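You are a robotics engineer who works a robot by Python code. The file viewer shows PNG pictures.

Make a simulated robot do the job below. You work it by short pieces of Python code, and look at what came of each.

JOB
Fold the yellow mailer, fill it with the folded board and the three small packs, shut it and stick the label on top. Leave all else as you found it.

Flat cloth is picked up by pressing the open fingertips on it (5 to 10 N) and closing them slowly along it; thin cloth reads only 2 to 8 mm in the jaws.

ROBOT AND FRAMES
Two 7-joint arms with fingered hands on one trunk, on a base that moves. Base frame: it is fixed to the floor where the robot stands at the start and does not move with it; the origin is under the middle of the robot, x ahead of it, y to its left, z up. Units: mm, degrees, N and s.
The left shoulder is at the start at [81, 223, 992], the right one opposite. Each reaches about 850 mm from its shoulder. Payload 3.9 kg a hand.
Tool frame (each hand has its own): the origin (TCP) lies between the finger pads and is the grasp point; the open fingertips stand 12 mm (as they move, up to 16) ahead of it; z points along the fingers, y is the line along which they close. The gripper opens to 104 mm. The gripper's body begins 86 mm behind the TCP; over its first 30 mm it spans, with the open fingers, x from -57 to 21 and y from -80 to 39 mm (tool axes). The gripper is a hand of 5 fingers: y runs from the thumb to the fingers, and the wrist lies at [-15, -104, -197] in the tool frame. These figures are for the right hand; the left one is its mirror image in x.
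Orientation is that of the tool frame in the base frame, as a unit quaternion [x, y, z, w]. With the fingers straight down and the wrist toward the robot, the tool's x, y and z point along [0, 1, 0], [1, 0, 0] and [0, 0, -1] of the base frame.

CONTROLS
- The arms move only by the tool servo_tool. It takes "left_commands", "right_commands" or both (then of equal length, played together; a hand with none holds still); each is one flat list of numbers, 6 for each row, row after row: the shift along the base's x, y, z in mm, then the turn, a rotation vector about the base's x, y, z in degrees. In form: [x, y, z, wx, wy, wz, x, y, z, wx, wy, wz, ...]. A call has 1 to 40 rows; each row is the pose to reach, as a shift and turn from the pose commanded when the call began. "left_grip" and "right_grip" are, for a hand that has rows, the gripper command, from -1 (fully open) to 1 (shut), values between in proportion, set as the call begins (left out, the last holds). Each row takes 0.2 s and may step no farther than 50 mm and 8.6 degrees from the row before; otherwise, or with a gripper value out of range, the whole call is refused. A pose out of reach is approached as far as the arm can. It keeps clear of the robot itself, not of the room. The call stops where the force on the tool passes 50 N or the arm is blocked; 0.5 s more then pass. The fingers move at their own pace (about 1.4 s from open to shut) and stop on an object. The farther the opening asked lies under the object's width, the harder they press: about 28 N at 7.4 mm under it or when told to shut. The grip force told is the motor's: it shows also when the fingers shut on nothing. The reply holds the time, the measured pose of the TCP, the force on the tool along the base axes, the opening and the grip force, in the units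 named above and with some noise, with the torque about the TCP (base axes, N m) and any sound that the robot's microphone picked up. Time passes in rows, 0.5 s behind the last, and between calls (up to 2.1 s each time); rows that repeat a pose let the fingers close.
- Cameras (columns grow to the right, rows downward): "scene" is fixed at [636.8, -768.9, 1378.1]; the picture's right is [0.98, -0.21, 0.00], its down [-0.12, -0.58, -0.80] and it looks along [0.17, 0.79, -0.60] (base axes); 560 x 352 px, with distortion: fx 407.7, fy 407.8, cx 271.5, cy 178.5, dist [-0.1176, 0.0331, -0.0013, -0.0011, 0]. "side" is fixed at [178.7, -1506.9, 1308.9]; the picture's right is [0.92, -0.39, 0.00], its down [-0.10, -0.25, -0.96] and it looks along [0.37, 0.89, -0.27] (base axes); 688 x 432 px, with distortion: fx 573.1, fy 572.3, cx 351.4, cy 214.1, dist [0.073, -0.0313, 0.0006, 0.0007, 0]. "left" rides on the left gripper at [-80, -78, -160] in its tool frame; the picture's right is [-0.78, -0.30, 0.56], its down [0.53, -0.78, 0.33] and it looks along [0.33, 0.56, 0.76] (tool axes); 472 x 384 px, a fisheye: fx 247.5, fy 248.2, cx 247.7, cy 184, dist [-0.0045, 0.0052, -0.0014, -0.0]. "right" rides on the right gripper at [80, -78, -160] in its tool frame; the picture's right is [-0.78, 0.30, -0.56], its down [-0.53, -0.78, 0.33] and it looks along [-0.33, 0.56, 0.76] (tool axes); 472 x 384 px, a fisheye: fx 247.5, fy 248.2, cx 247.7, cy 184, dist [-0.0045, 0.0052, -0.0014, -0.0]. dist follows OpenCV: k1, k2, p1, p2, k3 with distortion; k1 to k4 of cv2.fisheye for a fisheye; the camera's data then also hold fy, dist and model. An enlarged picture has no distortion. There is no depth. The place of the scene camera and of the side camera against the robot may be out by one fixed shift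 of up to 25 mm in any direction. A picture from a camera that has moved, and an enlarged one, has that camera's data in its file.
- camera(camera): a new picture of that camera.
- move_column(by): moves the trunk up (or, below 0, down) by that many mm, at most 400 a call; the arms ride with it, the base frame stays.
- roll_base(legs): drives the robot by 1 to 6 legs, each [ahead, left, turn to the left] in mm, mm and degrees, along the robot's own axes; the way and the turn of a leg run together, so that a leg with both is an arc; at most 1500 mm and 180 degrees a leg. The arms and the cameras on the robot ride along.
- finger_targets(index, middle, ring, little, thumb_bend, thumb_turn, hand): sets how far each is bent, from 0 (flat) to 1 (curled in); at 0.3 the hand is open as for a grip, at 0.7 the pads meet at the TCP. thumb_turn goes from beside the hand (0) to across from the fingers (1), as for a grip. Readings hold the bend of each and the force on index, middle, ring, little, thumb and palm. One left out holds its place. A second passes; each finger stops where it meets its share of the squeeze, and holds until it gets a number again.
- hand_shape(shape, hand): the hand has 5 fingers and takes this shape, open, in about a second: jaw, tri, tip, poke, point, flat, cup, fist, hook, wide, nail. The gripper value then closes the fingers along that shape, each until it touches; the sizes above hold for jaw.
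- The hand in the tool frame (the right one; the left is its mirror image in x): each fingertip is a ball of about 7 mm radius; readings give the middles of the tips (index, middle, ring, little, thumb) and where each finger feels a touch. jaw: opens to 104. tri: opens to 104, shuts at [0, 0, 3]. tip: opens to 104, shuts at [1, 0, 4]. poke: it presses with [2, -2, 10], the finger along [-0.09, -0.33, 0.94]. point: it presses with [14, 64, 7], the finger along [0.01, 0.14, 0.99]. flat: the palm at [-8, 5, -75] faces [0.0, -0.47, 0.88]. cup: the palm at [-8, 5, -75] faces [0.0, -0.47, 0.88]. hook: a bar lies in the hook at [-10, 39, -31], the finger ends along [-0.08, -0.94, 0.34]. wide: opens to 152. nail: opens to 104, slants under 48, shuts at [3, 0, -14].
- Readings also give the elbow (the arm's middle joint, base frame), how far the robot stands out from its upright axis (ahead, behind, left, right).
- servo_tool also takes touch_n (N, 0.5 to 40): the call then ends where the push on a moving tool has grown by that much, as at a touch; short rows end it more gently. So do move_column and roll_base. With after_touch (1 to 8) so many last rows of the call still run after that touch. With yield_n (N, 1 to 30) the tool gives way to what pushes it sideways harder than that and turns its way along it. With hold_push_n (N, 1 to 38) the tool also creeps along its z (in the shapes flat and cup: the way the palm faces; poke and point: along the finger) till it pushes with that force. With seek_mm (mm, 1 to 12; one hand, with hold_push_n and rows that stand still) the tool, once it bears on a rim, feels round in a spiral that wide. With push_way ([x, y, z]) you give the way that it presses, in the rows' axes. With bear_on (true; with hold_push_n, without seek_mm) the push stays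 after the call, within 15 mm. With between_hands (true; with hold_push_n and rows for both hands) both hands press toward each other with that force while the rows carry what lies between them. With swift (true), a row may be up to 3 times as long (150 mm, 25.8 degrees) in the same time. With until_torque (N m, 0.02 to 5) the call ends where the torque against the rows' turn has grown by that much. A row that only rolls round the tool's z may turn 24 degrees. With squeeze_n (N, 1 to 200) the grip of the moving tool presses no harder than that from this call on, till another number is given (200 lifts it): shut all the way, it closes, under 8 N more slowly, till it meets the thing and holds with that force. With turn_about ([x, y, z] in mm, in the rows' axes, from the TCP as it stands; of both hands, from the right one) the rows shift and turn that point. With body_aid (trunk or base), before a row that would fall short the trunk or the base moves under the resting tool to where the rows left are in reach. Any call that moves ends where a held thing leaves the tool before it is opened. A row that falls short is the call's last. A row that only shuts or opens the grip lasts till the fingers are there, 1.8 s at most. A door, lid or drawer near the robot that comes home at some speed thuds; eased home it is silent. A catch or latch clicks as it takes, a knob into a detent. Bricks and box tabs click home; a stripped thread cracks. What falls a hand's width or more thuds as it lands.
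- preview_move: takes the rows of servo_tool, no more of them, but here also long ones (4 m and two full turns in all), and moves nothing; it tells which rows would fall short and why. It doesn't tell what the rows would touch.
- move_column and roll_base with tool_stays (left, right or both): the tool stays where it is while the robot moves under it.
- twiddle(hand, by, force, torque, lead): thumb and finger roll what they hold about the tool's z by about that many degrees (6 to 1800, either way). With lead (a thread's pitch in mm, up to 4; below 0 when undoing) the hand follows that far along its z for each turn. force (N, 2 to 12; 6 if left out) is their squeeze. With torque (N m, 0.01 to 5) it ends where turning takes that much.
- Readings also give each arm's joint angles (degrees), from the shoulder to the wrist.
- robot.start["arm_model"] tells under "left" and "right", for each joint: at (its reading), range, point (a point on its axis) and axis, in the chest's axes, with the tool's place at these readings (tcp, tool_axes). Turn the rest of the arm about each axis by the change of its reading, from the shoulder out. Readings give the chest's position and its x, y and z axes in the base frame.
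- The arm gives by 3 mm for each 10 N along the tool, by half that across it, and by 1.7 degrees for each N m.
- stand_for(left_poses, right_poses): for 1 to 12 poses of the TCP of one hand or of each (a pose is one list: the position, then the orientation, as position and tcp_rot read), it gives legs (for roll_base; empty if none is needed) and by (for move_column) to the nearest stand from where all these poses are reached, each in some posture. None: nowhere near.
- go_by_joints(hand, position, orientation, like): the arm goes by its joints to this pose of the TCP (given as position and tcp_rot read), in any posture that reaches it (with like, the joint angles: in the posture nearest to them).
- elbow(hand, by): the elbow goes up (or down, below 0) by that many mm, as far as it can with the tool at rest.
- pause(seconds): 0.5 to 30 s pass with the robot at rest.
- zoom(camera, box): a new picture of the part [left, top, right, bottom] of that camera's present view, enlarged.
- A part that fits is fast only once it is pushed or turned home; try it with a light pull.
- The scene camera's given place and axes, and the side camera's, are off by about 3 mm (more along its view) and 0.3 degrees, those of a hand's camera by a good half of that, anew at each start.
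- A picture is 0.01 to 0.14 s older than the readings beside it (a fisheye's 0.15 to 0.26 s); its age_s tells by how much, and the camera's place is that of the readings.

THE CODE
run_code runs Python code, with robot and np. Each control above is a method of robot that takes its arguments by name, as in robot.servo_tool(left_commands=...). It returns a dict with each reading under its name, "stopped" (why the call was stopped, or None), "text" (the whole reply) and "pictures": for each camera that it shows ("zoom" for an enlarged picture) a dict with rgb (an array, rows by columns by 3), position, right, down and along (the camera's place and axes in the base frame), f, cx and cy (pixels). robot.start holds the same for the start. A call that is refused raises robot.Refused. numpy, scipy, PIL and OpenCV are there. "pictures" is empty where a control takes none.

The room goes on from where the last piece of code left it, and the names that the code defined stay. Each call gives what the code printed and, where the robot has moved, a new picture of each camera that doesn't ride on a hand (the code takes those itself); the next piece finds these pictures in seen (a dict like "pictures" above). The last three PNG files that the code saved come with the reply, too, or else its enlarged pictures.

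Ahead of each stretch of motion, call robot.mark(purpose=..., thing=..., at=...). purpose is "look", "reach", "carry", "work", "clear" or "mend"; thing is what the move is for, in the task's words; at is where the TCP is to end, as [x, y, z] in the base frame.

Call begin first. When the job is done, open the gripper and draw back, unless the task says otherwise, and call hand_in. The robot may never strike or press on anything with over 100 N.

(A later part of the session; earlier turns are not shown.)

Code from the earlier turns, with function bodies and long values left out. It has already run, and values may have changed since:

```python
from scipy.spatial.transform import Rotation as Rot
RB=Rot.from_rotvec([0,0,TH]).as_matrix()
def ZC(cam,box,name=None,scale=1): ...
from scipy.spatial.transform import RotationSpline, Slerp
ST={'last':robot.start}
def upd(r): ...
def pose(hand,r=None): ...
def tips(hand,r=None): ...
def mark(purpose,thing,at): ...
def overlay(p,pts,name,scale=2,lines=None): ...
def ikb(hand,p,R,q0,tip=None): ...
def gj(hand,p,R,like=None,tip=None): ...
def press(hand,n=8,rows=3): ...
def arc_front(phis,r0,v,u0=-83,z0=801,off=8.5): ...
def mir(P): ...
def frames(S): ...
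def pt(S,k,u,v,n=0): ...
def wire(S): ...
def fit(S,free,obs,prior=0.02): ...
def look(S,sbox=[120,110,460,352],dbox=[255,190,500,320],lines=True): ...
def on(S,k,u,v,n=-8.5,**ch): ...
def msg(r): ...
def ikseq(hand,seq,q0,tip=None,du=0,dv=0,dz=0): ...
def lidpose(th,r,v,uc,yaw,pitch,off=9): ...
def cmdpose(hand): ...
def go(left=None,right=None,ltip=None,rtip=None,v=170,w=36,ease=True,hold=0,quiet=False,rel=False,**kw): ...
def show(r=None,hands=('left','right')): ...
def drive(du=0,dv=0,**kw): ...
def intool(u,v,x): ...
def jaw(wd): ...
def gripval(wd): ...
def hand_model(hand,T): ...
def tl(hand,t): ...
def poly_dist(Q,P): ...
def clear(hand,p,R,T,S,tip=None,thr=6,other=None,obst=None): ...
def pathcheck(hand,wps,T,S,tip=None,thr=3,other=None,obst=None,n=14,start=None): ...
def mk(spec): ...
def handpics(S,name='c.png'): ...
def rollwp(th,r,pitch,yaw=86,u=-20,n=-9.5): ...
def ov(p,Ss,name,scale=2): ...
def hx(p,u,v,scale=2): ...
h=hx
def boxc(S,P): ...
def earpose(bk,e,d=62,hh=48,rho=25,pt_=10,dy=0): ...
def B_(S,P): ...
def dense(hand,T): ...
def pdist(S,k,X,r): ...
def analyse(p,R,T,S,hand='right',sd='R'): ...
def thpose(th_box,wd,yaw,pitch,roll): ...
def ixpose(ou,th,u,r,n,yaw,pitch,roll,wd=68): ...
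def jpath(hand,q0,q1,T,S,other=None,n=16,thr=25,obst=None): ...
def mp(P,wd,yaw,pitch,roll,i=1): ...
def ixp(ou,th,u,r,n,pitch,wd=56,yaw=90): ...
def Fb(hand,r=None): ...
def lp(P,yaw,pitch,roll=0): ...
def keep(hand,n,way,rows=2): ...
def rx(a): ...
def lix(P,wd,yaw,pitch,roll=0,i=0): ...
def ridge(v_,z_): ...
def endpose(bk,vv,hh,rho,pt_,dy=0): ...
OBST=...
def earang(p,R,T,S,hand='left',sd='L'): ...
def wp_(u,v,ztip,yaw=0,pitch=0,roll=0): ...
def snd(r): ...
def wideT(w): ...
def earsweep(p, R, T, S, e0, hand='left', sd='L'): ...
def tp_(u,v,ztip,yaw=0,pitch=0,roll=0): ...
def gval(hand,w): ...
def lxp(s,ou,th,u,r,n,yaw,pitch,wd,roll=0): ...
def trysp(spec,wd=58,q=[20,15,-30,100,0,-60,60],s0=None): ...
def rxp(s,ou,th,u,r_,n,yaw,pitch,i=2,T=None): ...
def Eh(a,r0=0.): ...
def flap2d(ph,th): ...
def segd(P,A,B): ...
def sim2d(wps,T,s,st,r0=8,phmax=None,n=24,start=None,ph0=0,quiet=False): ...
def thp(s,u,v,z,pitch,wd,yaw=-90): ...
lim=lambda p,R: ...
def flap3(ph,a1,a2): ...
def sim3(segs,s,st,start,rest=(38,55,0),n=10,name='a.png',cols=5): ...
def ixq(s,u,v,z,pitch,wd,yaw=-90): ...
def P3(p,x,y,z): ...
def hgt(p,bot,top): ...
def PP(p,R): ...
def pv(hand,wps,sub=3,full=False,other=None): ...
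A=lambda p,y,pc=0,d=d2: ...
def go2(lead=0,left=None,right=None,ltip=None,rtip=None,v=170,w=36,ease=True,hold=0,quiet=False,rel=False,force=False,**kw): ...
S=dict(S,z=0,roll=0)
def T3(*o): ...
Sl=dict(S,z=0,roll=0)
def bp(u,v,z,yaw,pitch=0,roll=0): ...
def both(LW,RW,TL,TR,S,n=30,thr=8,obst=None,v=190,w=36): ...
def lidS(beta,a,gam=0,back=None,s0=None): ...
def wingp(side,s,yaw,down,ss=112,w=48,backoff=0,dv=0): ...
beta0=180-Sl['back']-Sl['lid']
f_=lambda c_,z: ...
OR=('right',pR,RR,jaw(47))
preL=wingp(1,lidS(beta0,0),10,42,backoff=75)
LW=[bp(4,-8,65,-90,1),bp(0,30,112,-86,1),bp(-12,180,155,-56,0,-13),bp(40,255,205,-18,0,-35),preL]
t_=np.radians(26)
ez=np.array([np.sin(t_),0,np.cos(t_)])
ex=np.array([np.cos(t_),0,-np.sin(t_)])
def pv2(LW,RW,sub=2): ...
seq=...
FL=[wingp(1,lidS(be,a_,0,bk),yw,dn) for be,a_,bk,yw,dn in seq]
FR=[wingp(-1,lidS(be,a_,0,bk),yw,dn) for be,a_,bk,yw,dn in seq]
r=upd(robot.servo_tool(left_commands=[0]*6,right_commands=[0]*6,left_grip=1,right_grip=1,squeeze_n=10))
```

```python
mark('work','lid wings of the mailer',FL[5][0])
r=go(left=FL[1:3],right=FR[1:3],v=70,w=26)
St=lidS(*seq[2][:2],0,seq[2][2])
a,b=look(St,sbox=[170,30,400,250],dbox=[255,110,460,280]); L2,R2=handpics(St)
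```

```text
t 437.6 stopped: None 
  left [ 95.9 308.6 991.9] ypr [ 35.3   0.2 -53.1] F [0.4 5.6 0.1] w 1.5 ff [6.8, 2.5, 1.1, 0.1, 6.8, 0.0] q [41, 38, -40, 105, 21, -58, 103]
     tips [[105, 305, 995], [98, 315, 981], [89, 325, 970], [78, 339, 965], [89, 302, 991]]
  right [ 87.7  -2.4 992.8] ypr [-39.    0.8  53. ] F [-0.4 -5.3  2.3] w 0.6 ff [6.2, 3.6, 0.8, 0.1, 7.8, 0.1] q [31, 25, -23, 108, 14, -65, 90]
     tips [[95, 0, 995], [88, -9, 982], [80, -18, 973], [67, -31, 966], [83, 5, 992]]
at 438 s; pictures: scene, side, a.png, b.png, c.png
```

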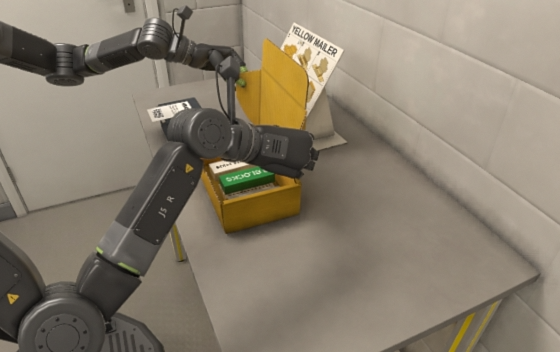

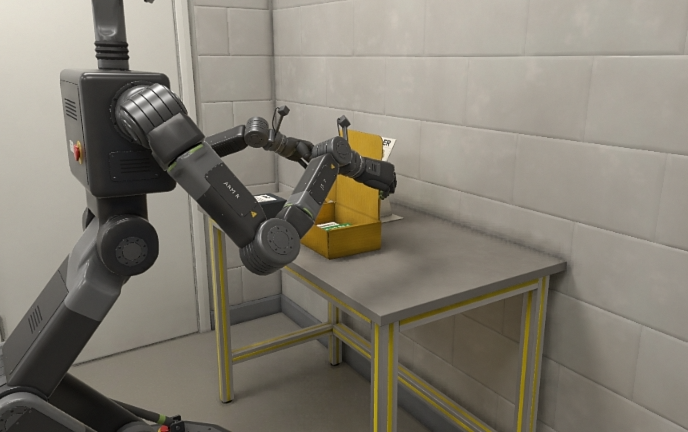

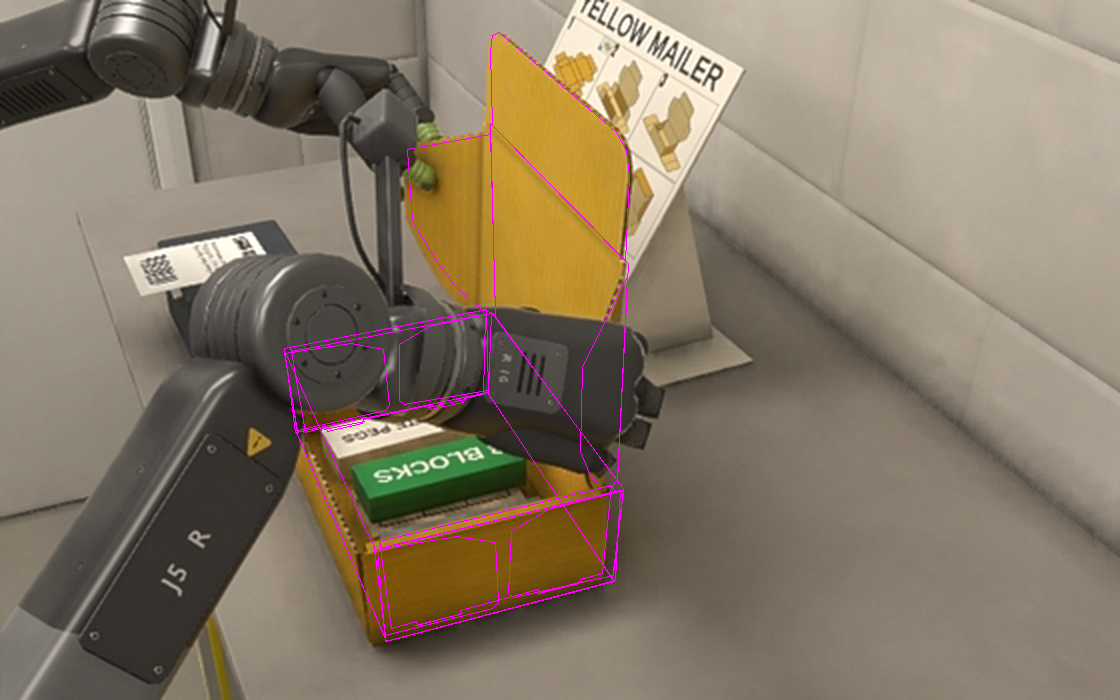

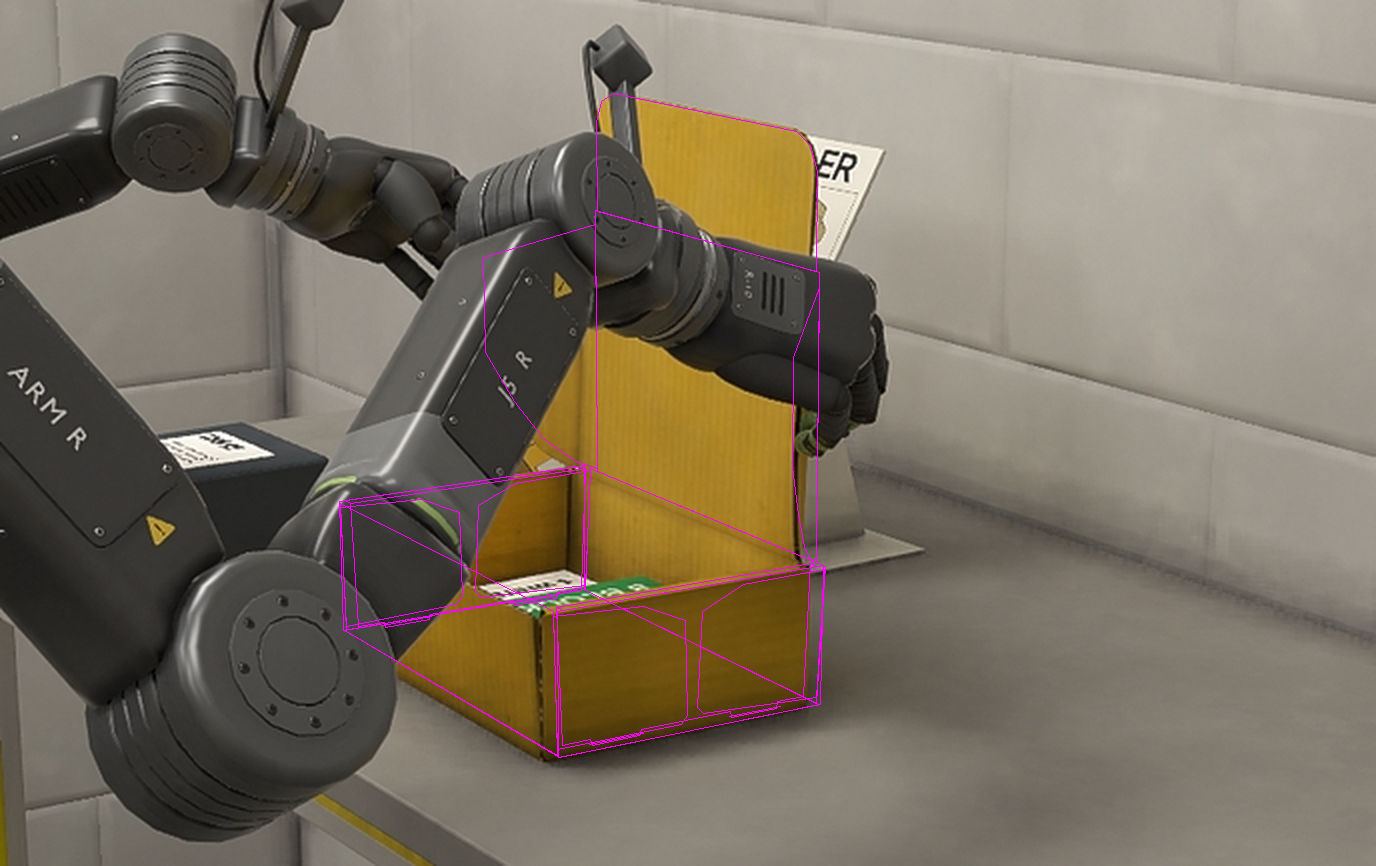

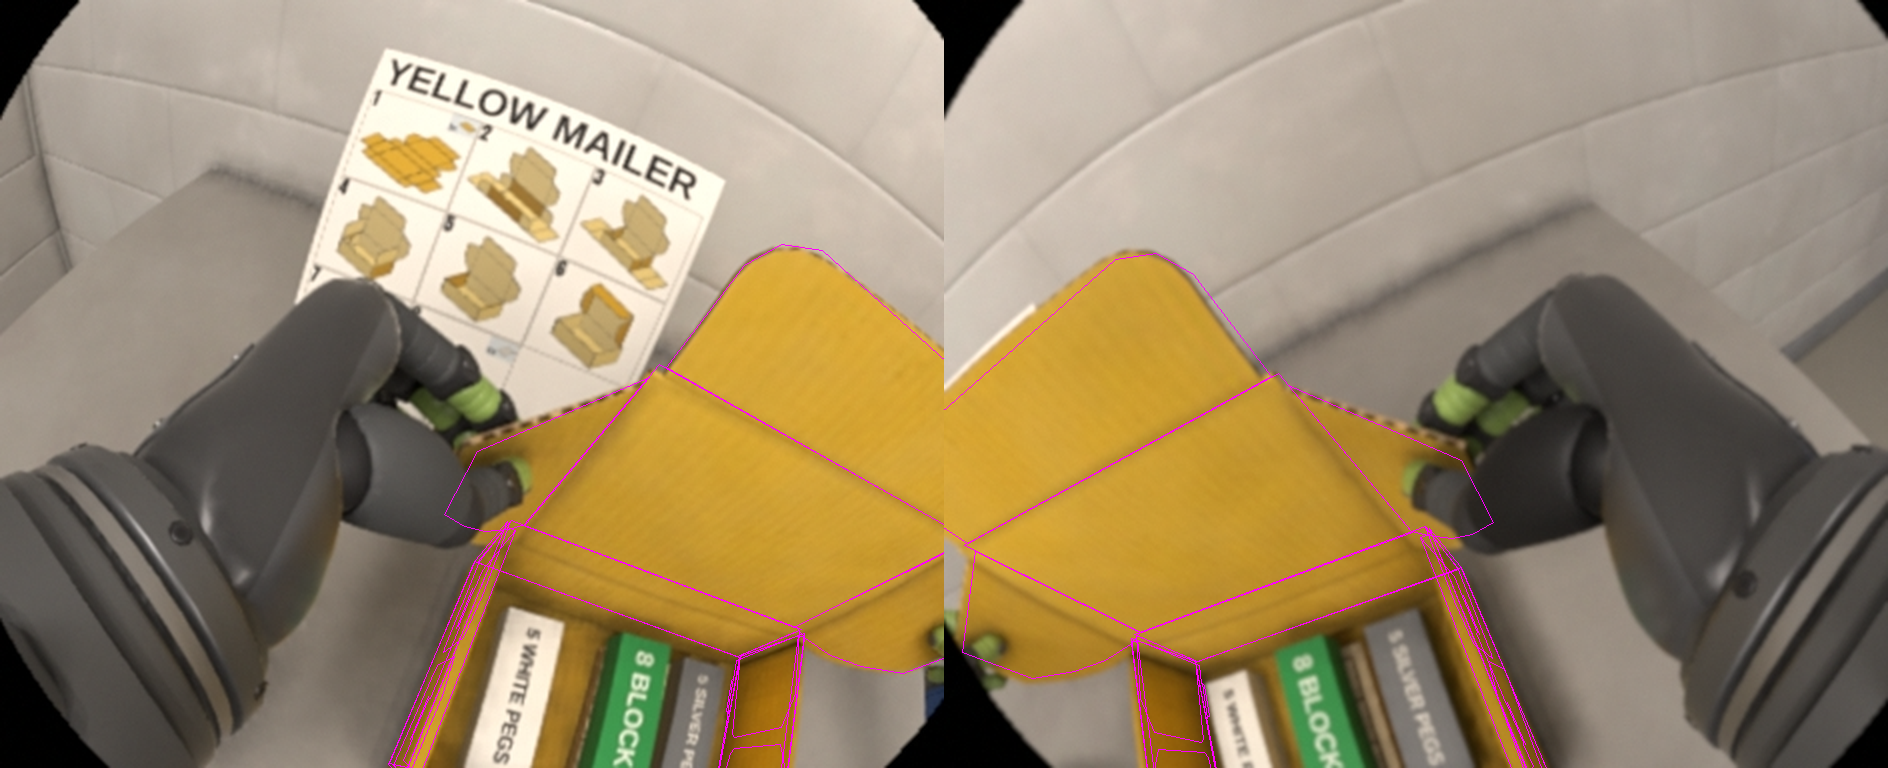

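```python
zl=ZC('left',[215,235,295,315]); overlay(zl,None,'a.png',2,None)
zr=ZC('right',[200,235,280,315]); overlay(zr,None,'b.png',2,None)
zd=ZC('side',[335,195,405,260]); overlay(zd,None,'c.png',2,None)
```

```text
at 438 s; pictures: a.png, b.png, c.png
```

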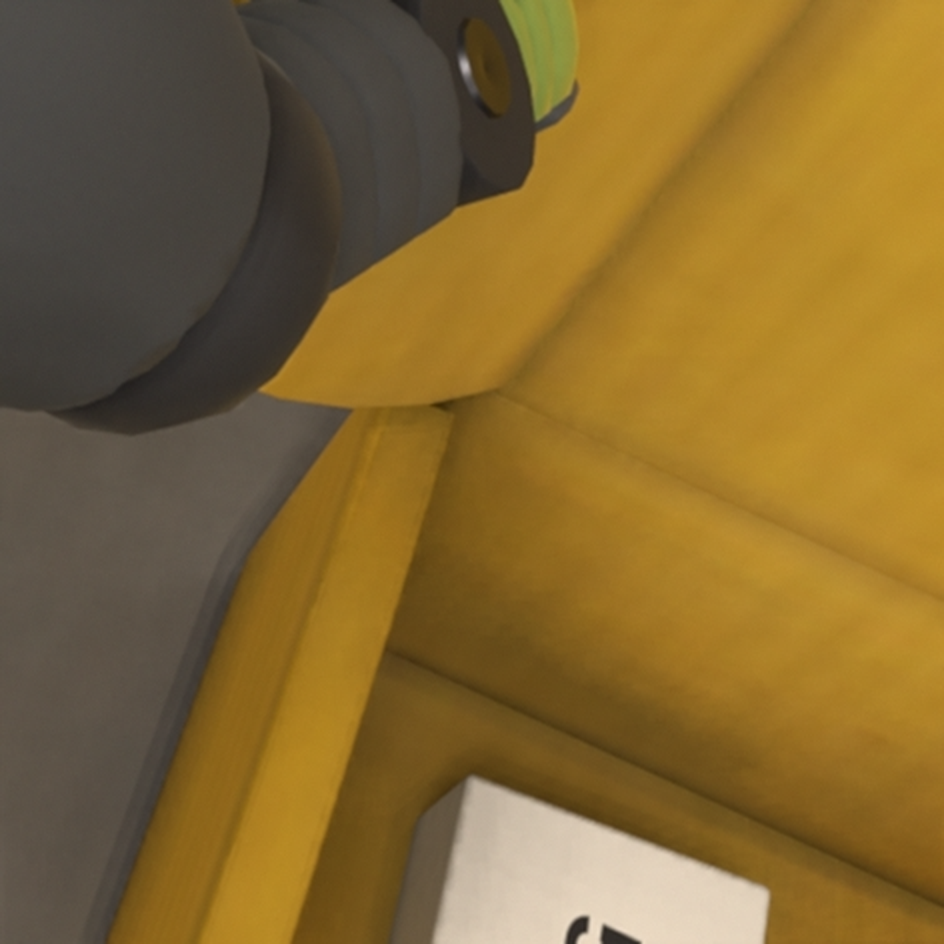

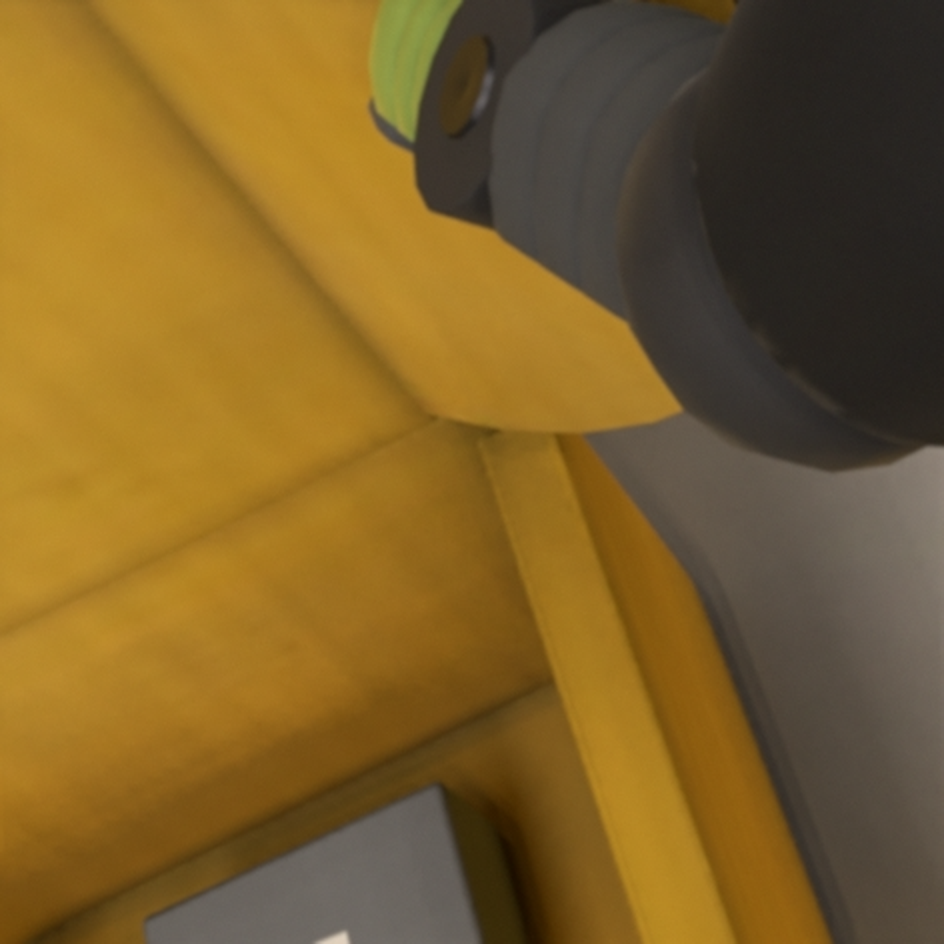

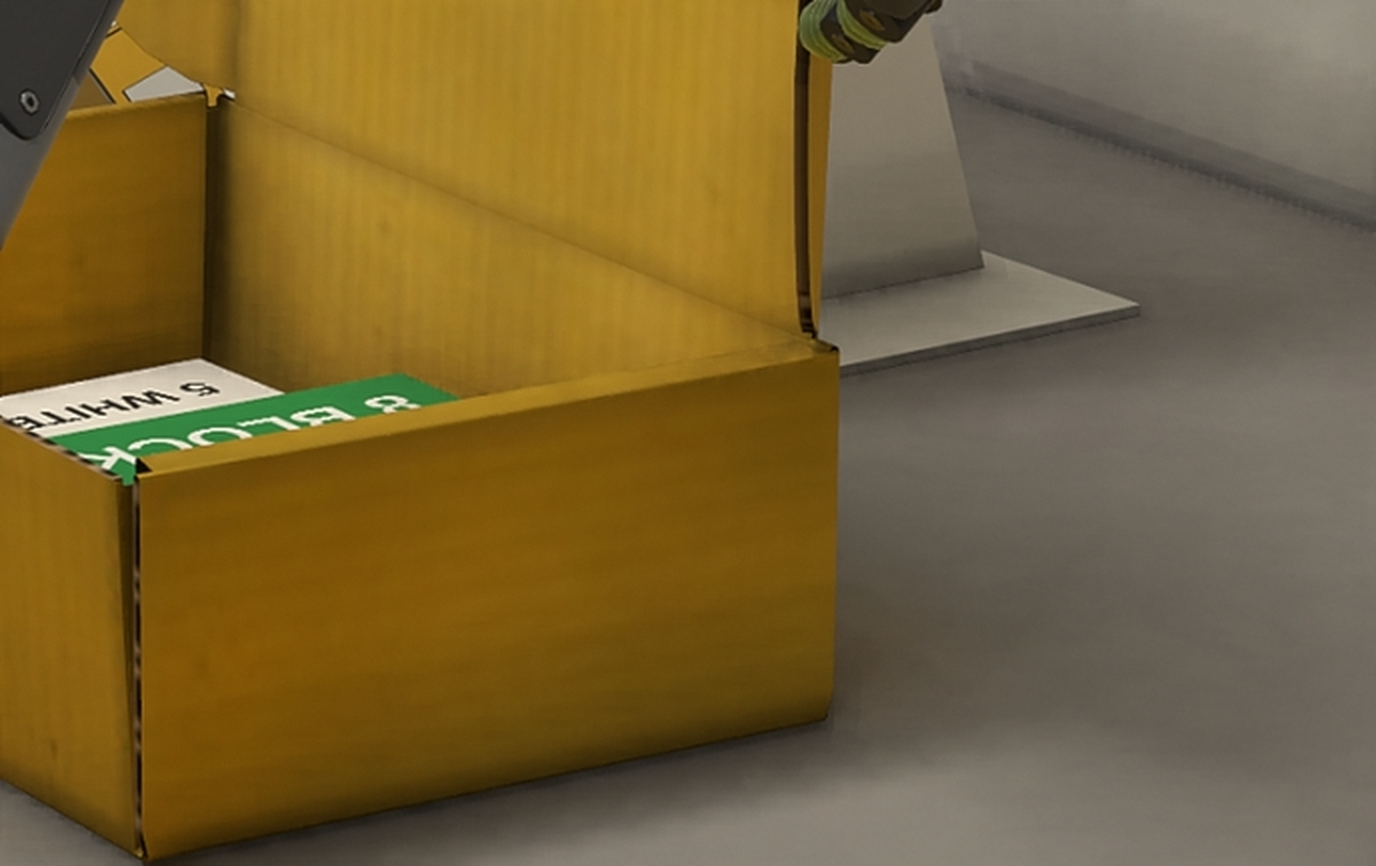

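```python
obs=[(h(zd,146,860),'base',(-82.5,-129)),(h(zd,829,718),'base',(82.5,-129)),(h(zd,838,349),'outR',(82.5,-208)),(h(zd,141,475),'outR',(-82.5,-208)),(h(zd,118,478),'front',(-160,-125.5)),
(h(zd,235,95),'lid',(161,117)),(h(zl,497,391),'lid',(161,116)),(h(zr,434,415),'lid',(161,-116)),(h(zl,450,413),'inL',(79,214)),(h(zr,478,441),'inR',(79,-214)),
(h(L2,660,368),'lid',(319,117)),(h(R2,1280-944,375),'lid',(319,-117)),(h(R2,968-944,541),'lid',(319,117)),(h(a,373,645),'base',(-82.5,-129)),
(h(a,408,148),'wL',(288,187)),(h(a,408,220),'wL',(230,187)),(h(L2,461,444),'wL',(288,187)),(h(R2,1469-944,447),'wR',(288,-187)),(h(R2,1033-944,680),'wL',(200,169)),(h(a,487,127),'lid',(319,117)),(h(a,627,262),'lid',(319,-117))]
S3=fit(dict(St,u=St['u']-8),['u','v','yaw','z','tilt','back','lid','wL','wR'],obs)
overlay(a,None,'a.png',2,wire(S3)); L2,R2=handpics(S3)
for hd,k in (('left','wL'),('right','wR')):
    Rf,tf=frames(S3)[k]; print(hd,((tips(hd)-tf)@Rf).round(1).tolist(),((pose(hd)[0]-tf)@Rf).round(1),ST['last'][hd+'_ft_torque'])
```

```text
rms 3.32 {'u': 31.6, 'v': 155.2, 'yaw': -1.4, 'front': 88.6, 'back': 88.2, 'lid': -2.0, 'z': -0.5, 'tuck': 0, 'wR': 39.7, 'ebR': 90, 'efR': 87.2, 'outR': 90, 'rollR': 180, 'ebL': 90, 'tilt': -0.1, 'roll': 0, 'efL': 90, 'outL': 90, 'rollL': 180, 'wL': 38.6}
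left [[274.9, 157.8, -4.7], [260.7, 169.1, -5.8], [248.8, 182.3, -5.4], [243.5, 199.4, -5.2], [269.9, 164.3, 9.5]] [271.1 165.7   0.2] [0.06, 0.03, 0.0]
right [[274.4, -160.4, -4.6], [261.1, -171.1, -5.7], [251.2, -183.1, -6.6], [244.3, -201.1, -6.0], [270.4, -164.7, 7.5]] [ 271.9 -167.    -1. ] [-0.03, 0.0, -0.04]
at 438 s; pictures: a.png, c.png
```

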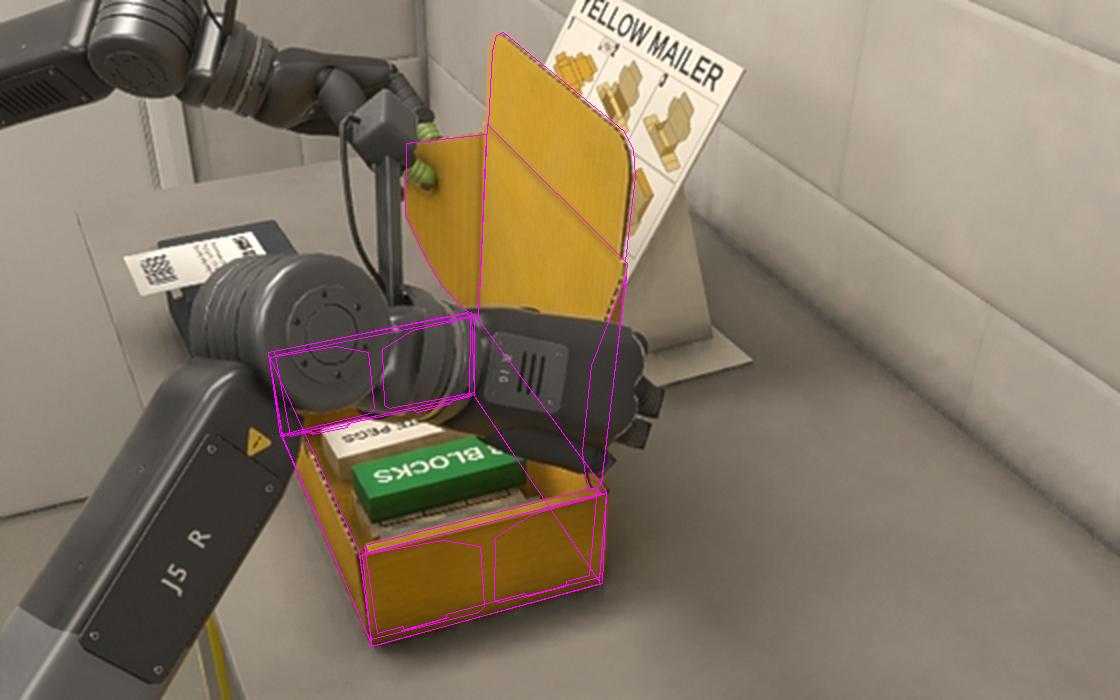

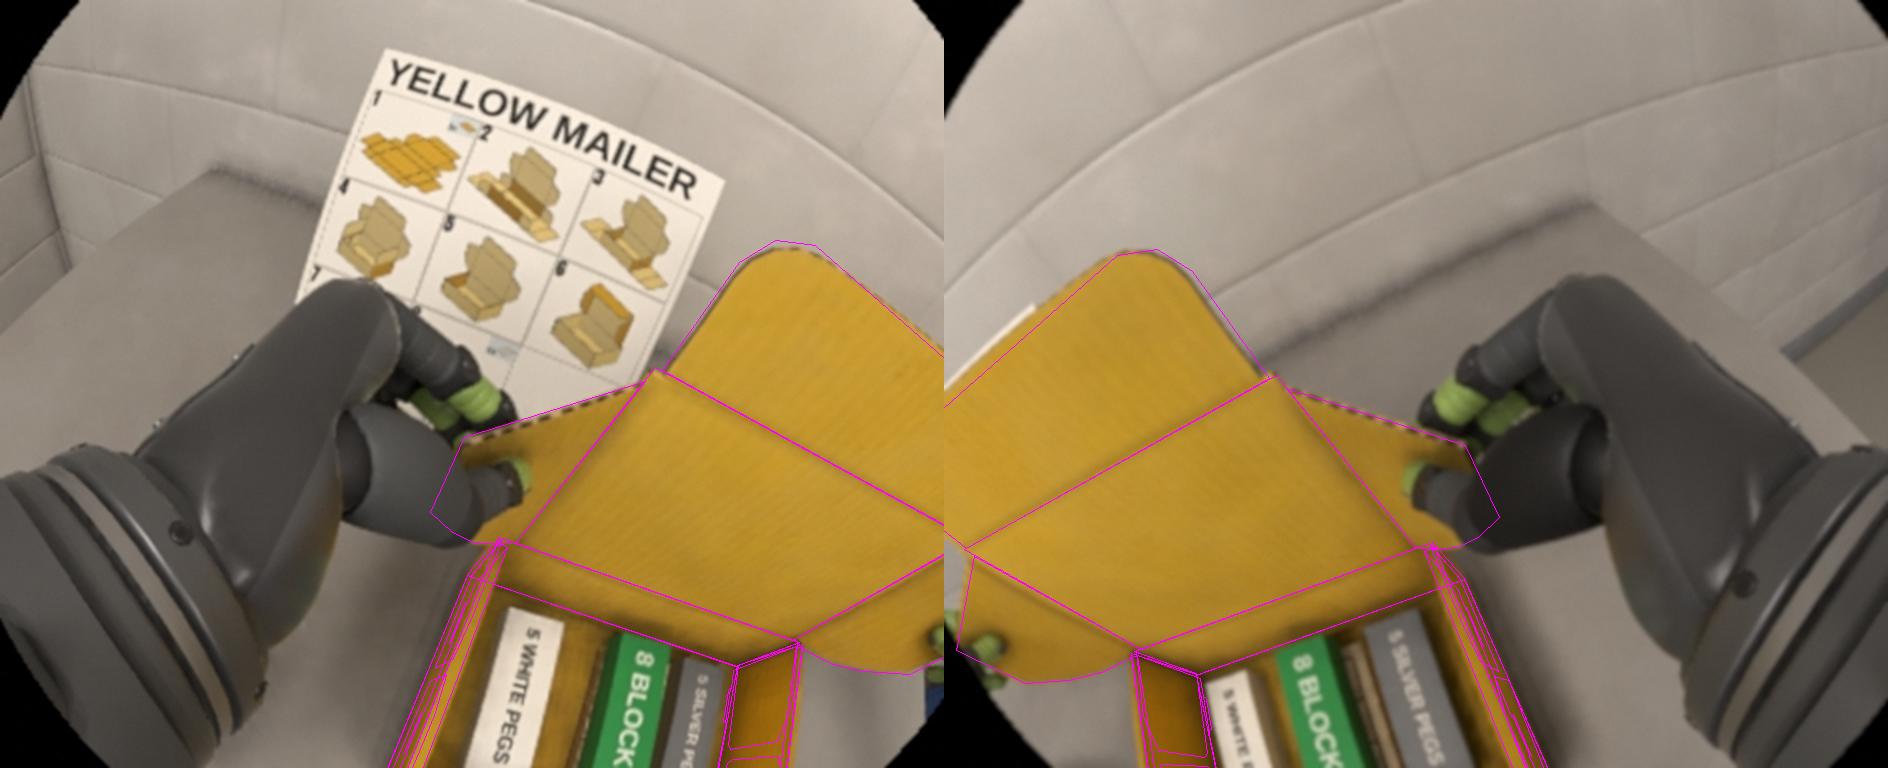

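```python
S=dict(S,u=S3['u'],v=S3['v'],yaw=S3['yaw'],back=88.2); Sl=dict(S,z=0,roll=0,tilt=0)
seq=[(90,68,88.5,54,33),(84,87,89,67,28),(74,96,90,71,21)]
dz=np.array([0,0,-1.])
def wp2(side,be,a_,bk,yw,dn):
    p,R=wingp(side,lidS(be,a_,0,bk),yw,dn,ss=111,w=48); return p+dz,R
FL=[wp2(1,*x) for x in seq]; FR=[wp2(-1,*x) for x in seq]
print([boxc(Sl,p).round() for p,_ in FL],boxc(Sl,pose('left')[0]).round())
r=go(left=FL,right=FR,v=60,w=22)
St=lidS(*seq[-1][:2],0,seq[-1][2])
a,b=look(St,sbox=[170,30,400,250],dbox=[255,110,460,280]); L2,R2=handpics(St)
```

```text
[array([ 37., 136., 189.]), array([ 21., 121., 183.]), array([  2., 113., 171.])] [ 61. 155. 191.]
t 440.3 stopped: None 
  left [ 37.  272.9 976. ] ypr [ 69.1   1.  -69.7] F [1.3 7.  2. ] w 0.6 ff [11.4, 2.9, 0.0, 0.0, 8.0, 0.0] q [26, 18, -46, 113, -36, -84, 140]
     tips [[46, 277, 981], [38, 278, 965], [29, 280, 951], [14, 285, 941], [37, 264, 976]]
  right [ 28.8  39.3 975.9] ypr [-73.4  -0.9  69.8] F [-0.4 -5.3  2.5] w 0.1 ff [11.3, 3.1, 0.0, 0.0, 9.1, 0.1] q [22, 13, -42, 113, -40, -82, 136]
     tips [[37, 36, 980], [30, 35, 966], [20, 32, 950], [5, 29, 940], [29, 49, 976]]
at 440 s; pictures: scene, side, a.png, b.png, c.png
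```

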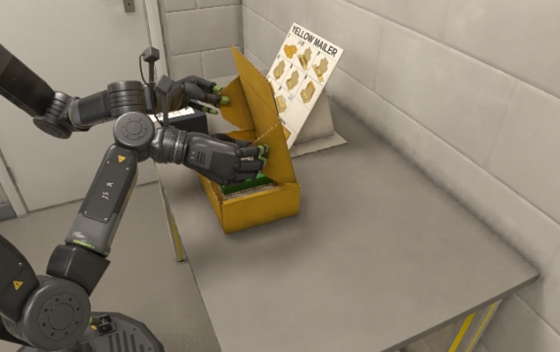

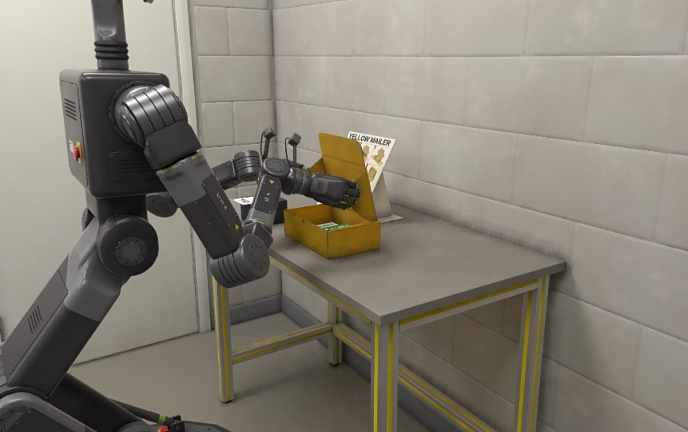

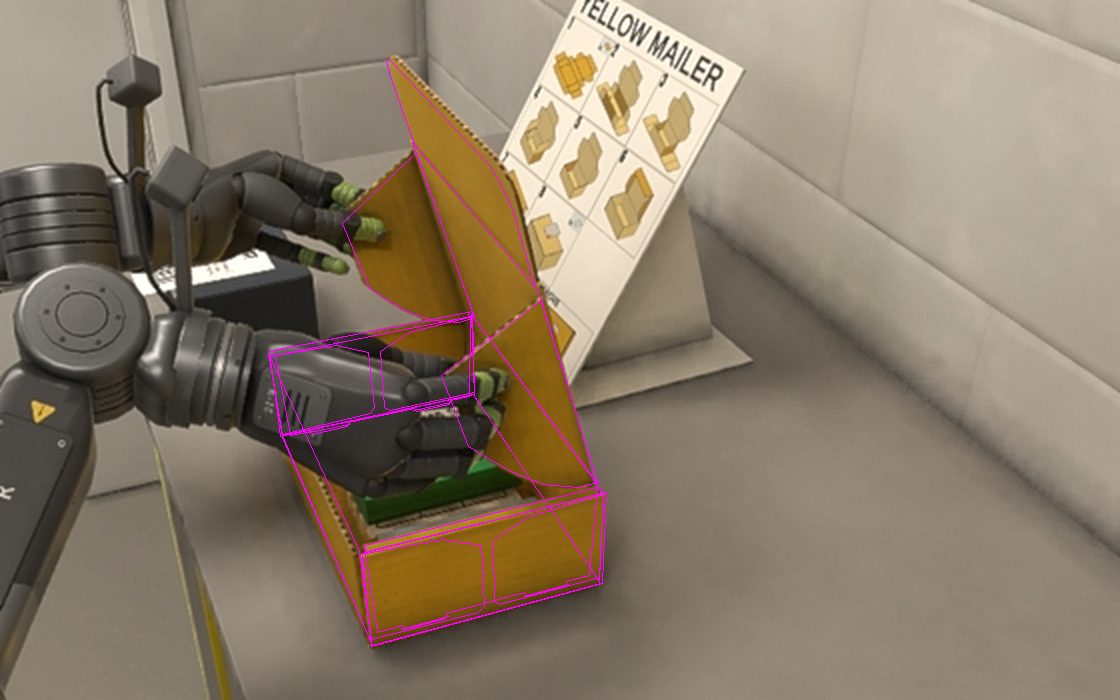

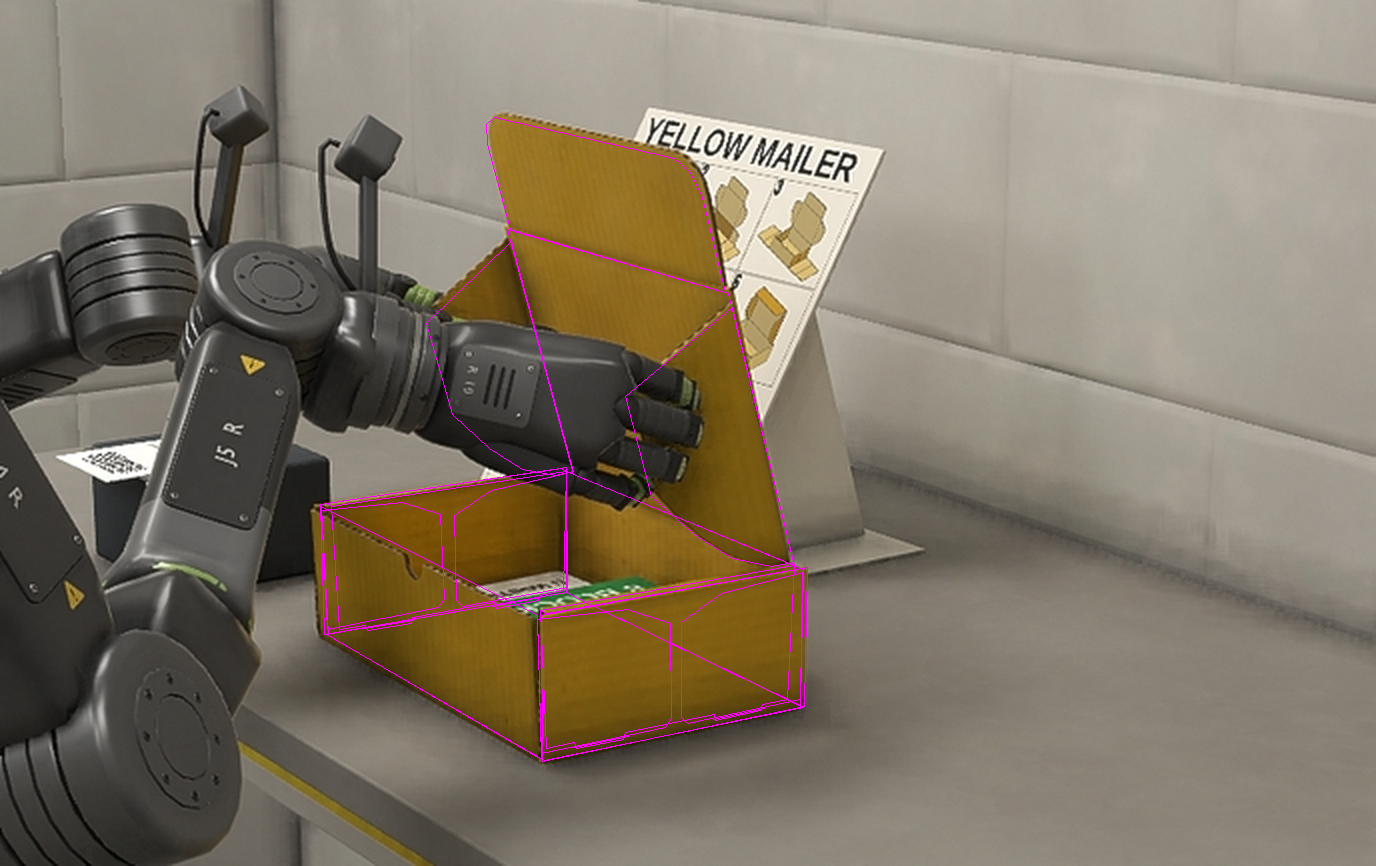

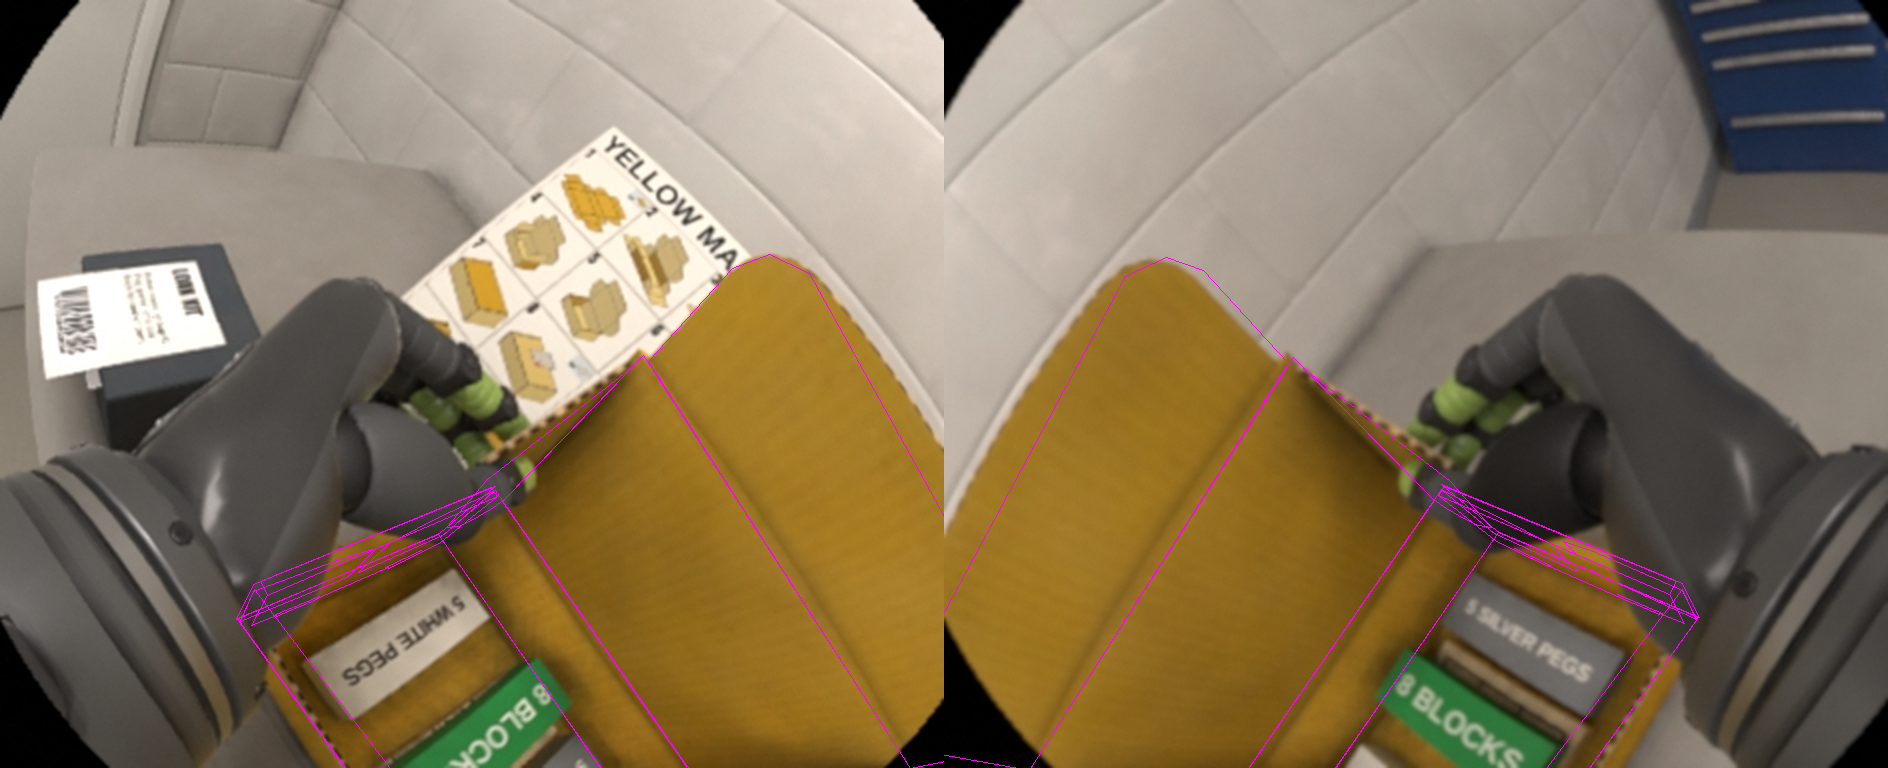

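```python
seq=[(62,96,90,71,16),(50,95,90,71,12)]
FL=[wp2(1,*x) for x in seq]; FR=[wp2(-1,*x) for x in seq]
St=lidS(*seq[-1][:2],0,seq[-1][2])
print(clear('left',*FL[-1],np.array(ST['last']['left_fingertips'])*[-1,1,1],St,thr=15,other=('right',*FR[-1],jaw(2)),obst=OBST))
mark('work','lid of the mailer',FL[-1][0])
r=go(left=FL,right=FR,v=50,w=22)
a,b=look(St,sbox=[170,60,360,250],dbox=[255,130,430,275]); L2,R2=handpics(St)
```

```text
efL/little2 9, outL/little2 6, spL/little2 5, inL/little2 5, wL/index2 -4
t 442.2 stopped: None 
  left [  2.7 272.3 937.4] ypr [ 69.6  -0.1 -78.1] F [-2.7  4.7  3.8] w 3.8 ff [10.2, 2.6, 0.0, 0.0, 7.6, 0.0] q [17, 21, -50, 112, -50, -76, 156]
     tips [[11, 277, 943], [5, 277, 927], [-2, 279, 911], [-15, 282, 899], [1, 263, 937]]
  right [ -3.7  39.2 936.7] ypr [-72.1   0.4  78.1] F [-0.6 -4.6  2.5] w 0.0 ff [11.1, 2.3, 0.0, 0.1, 8.9, 0.0] q [13, 16, -46, 111, -54, -75, 153]
     tips [[4, 37, 943], [0, 35, 926], [-8, 33, 910], [-23, 30, 898], [-4, 49, 936]]
at 442 s; pictures: scene, side, a.png, b.png, c.png
```

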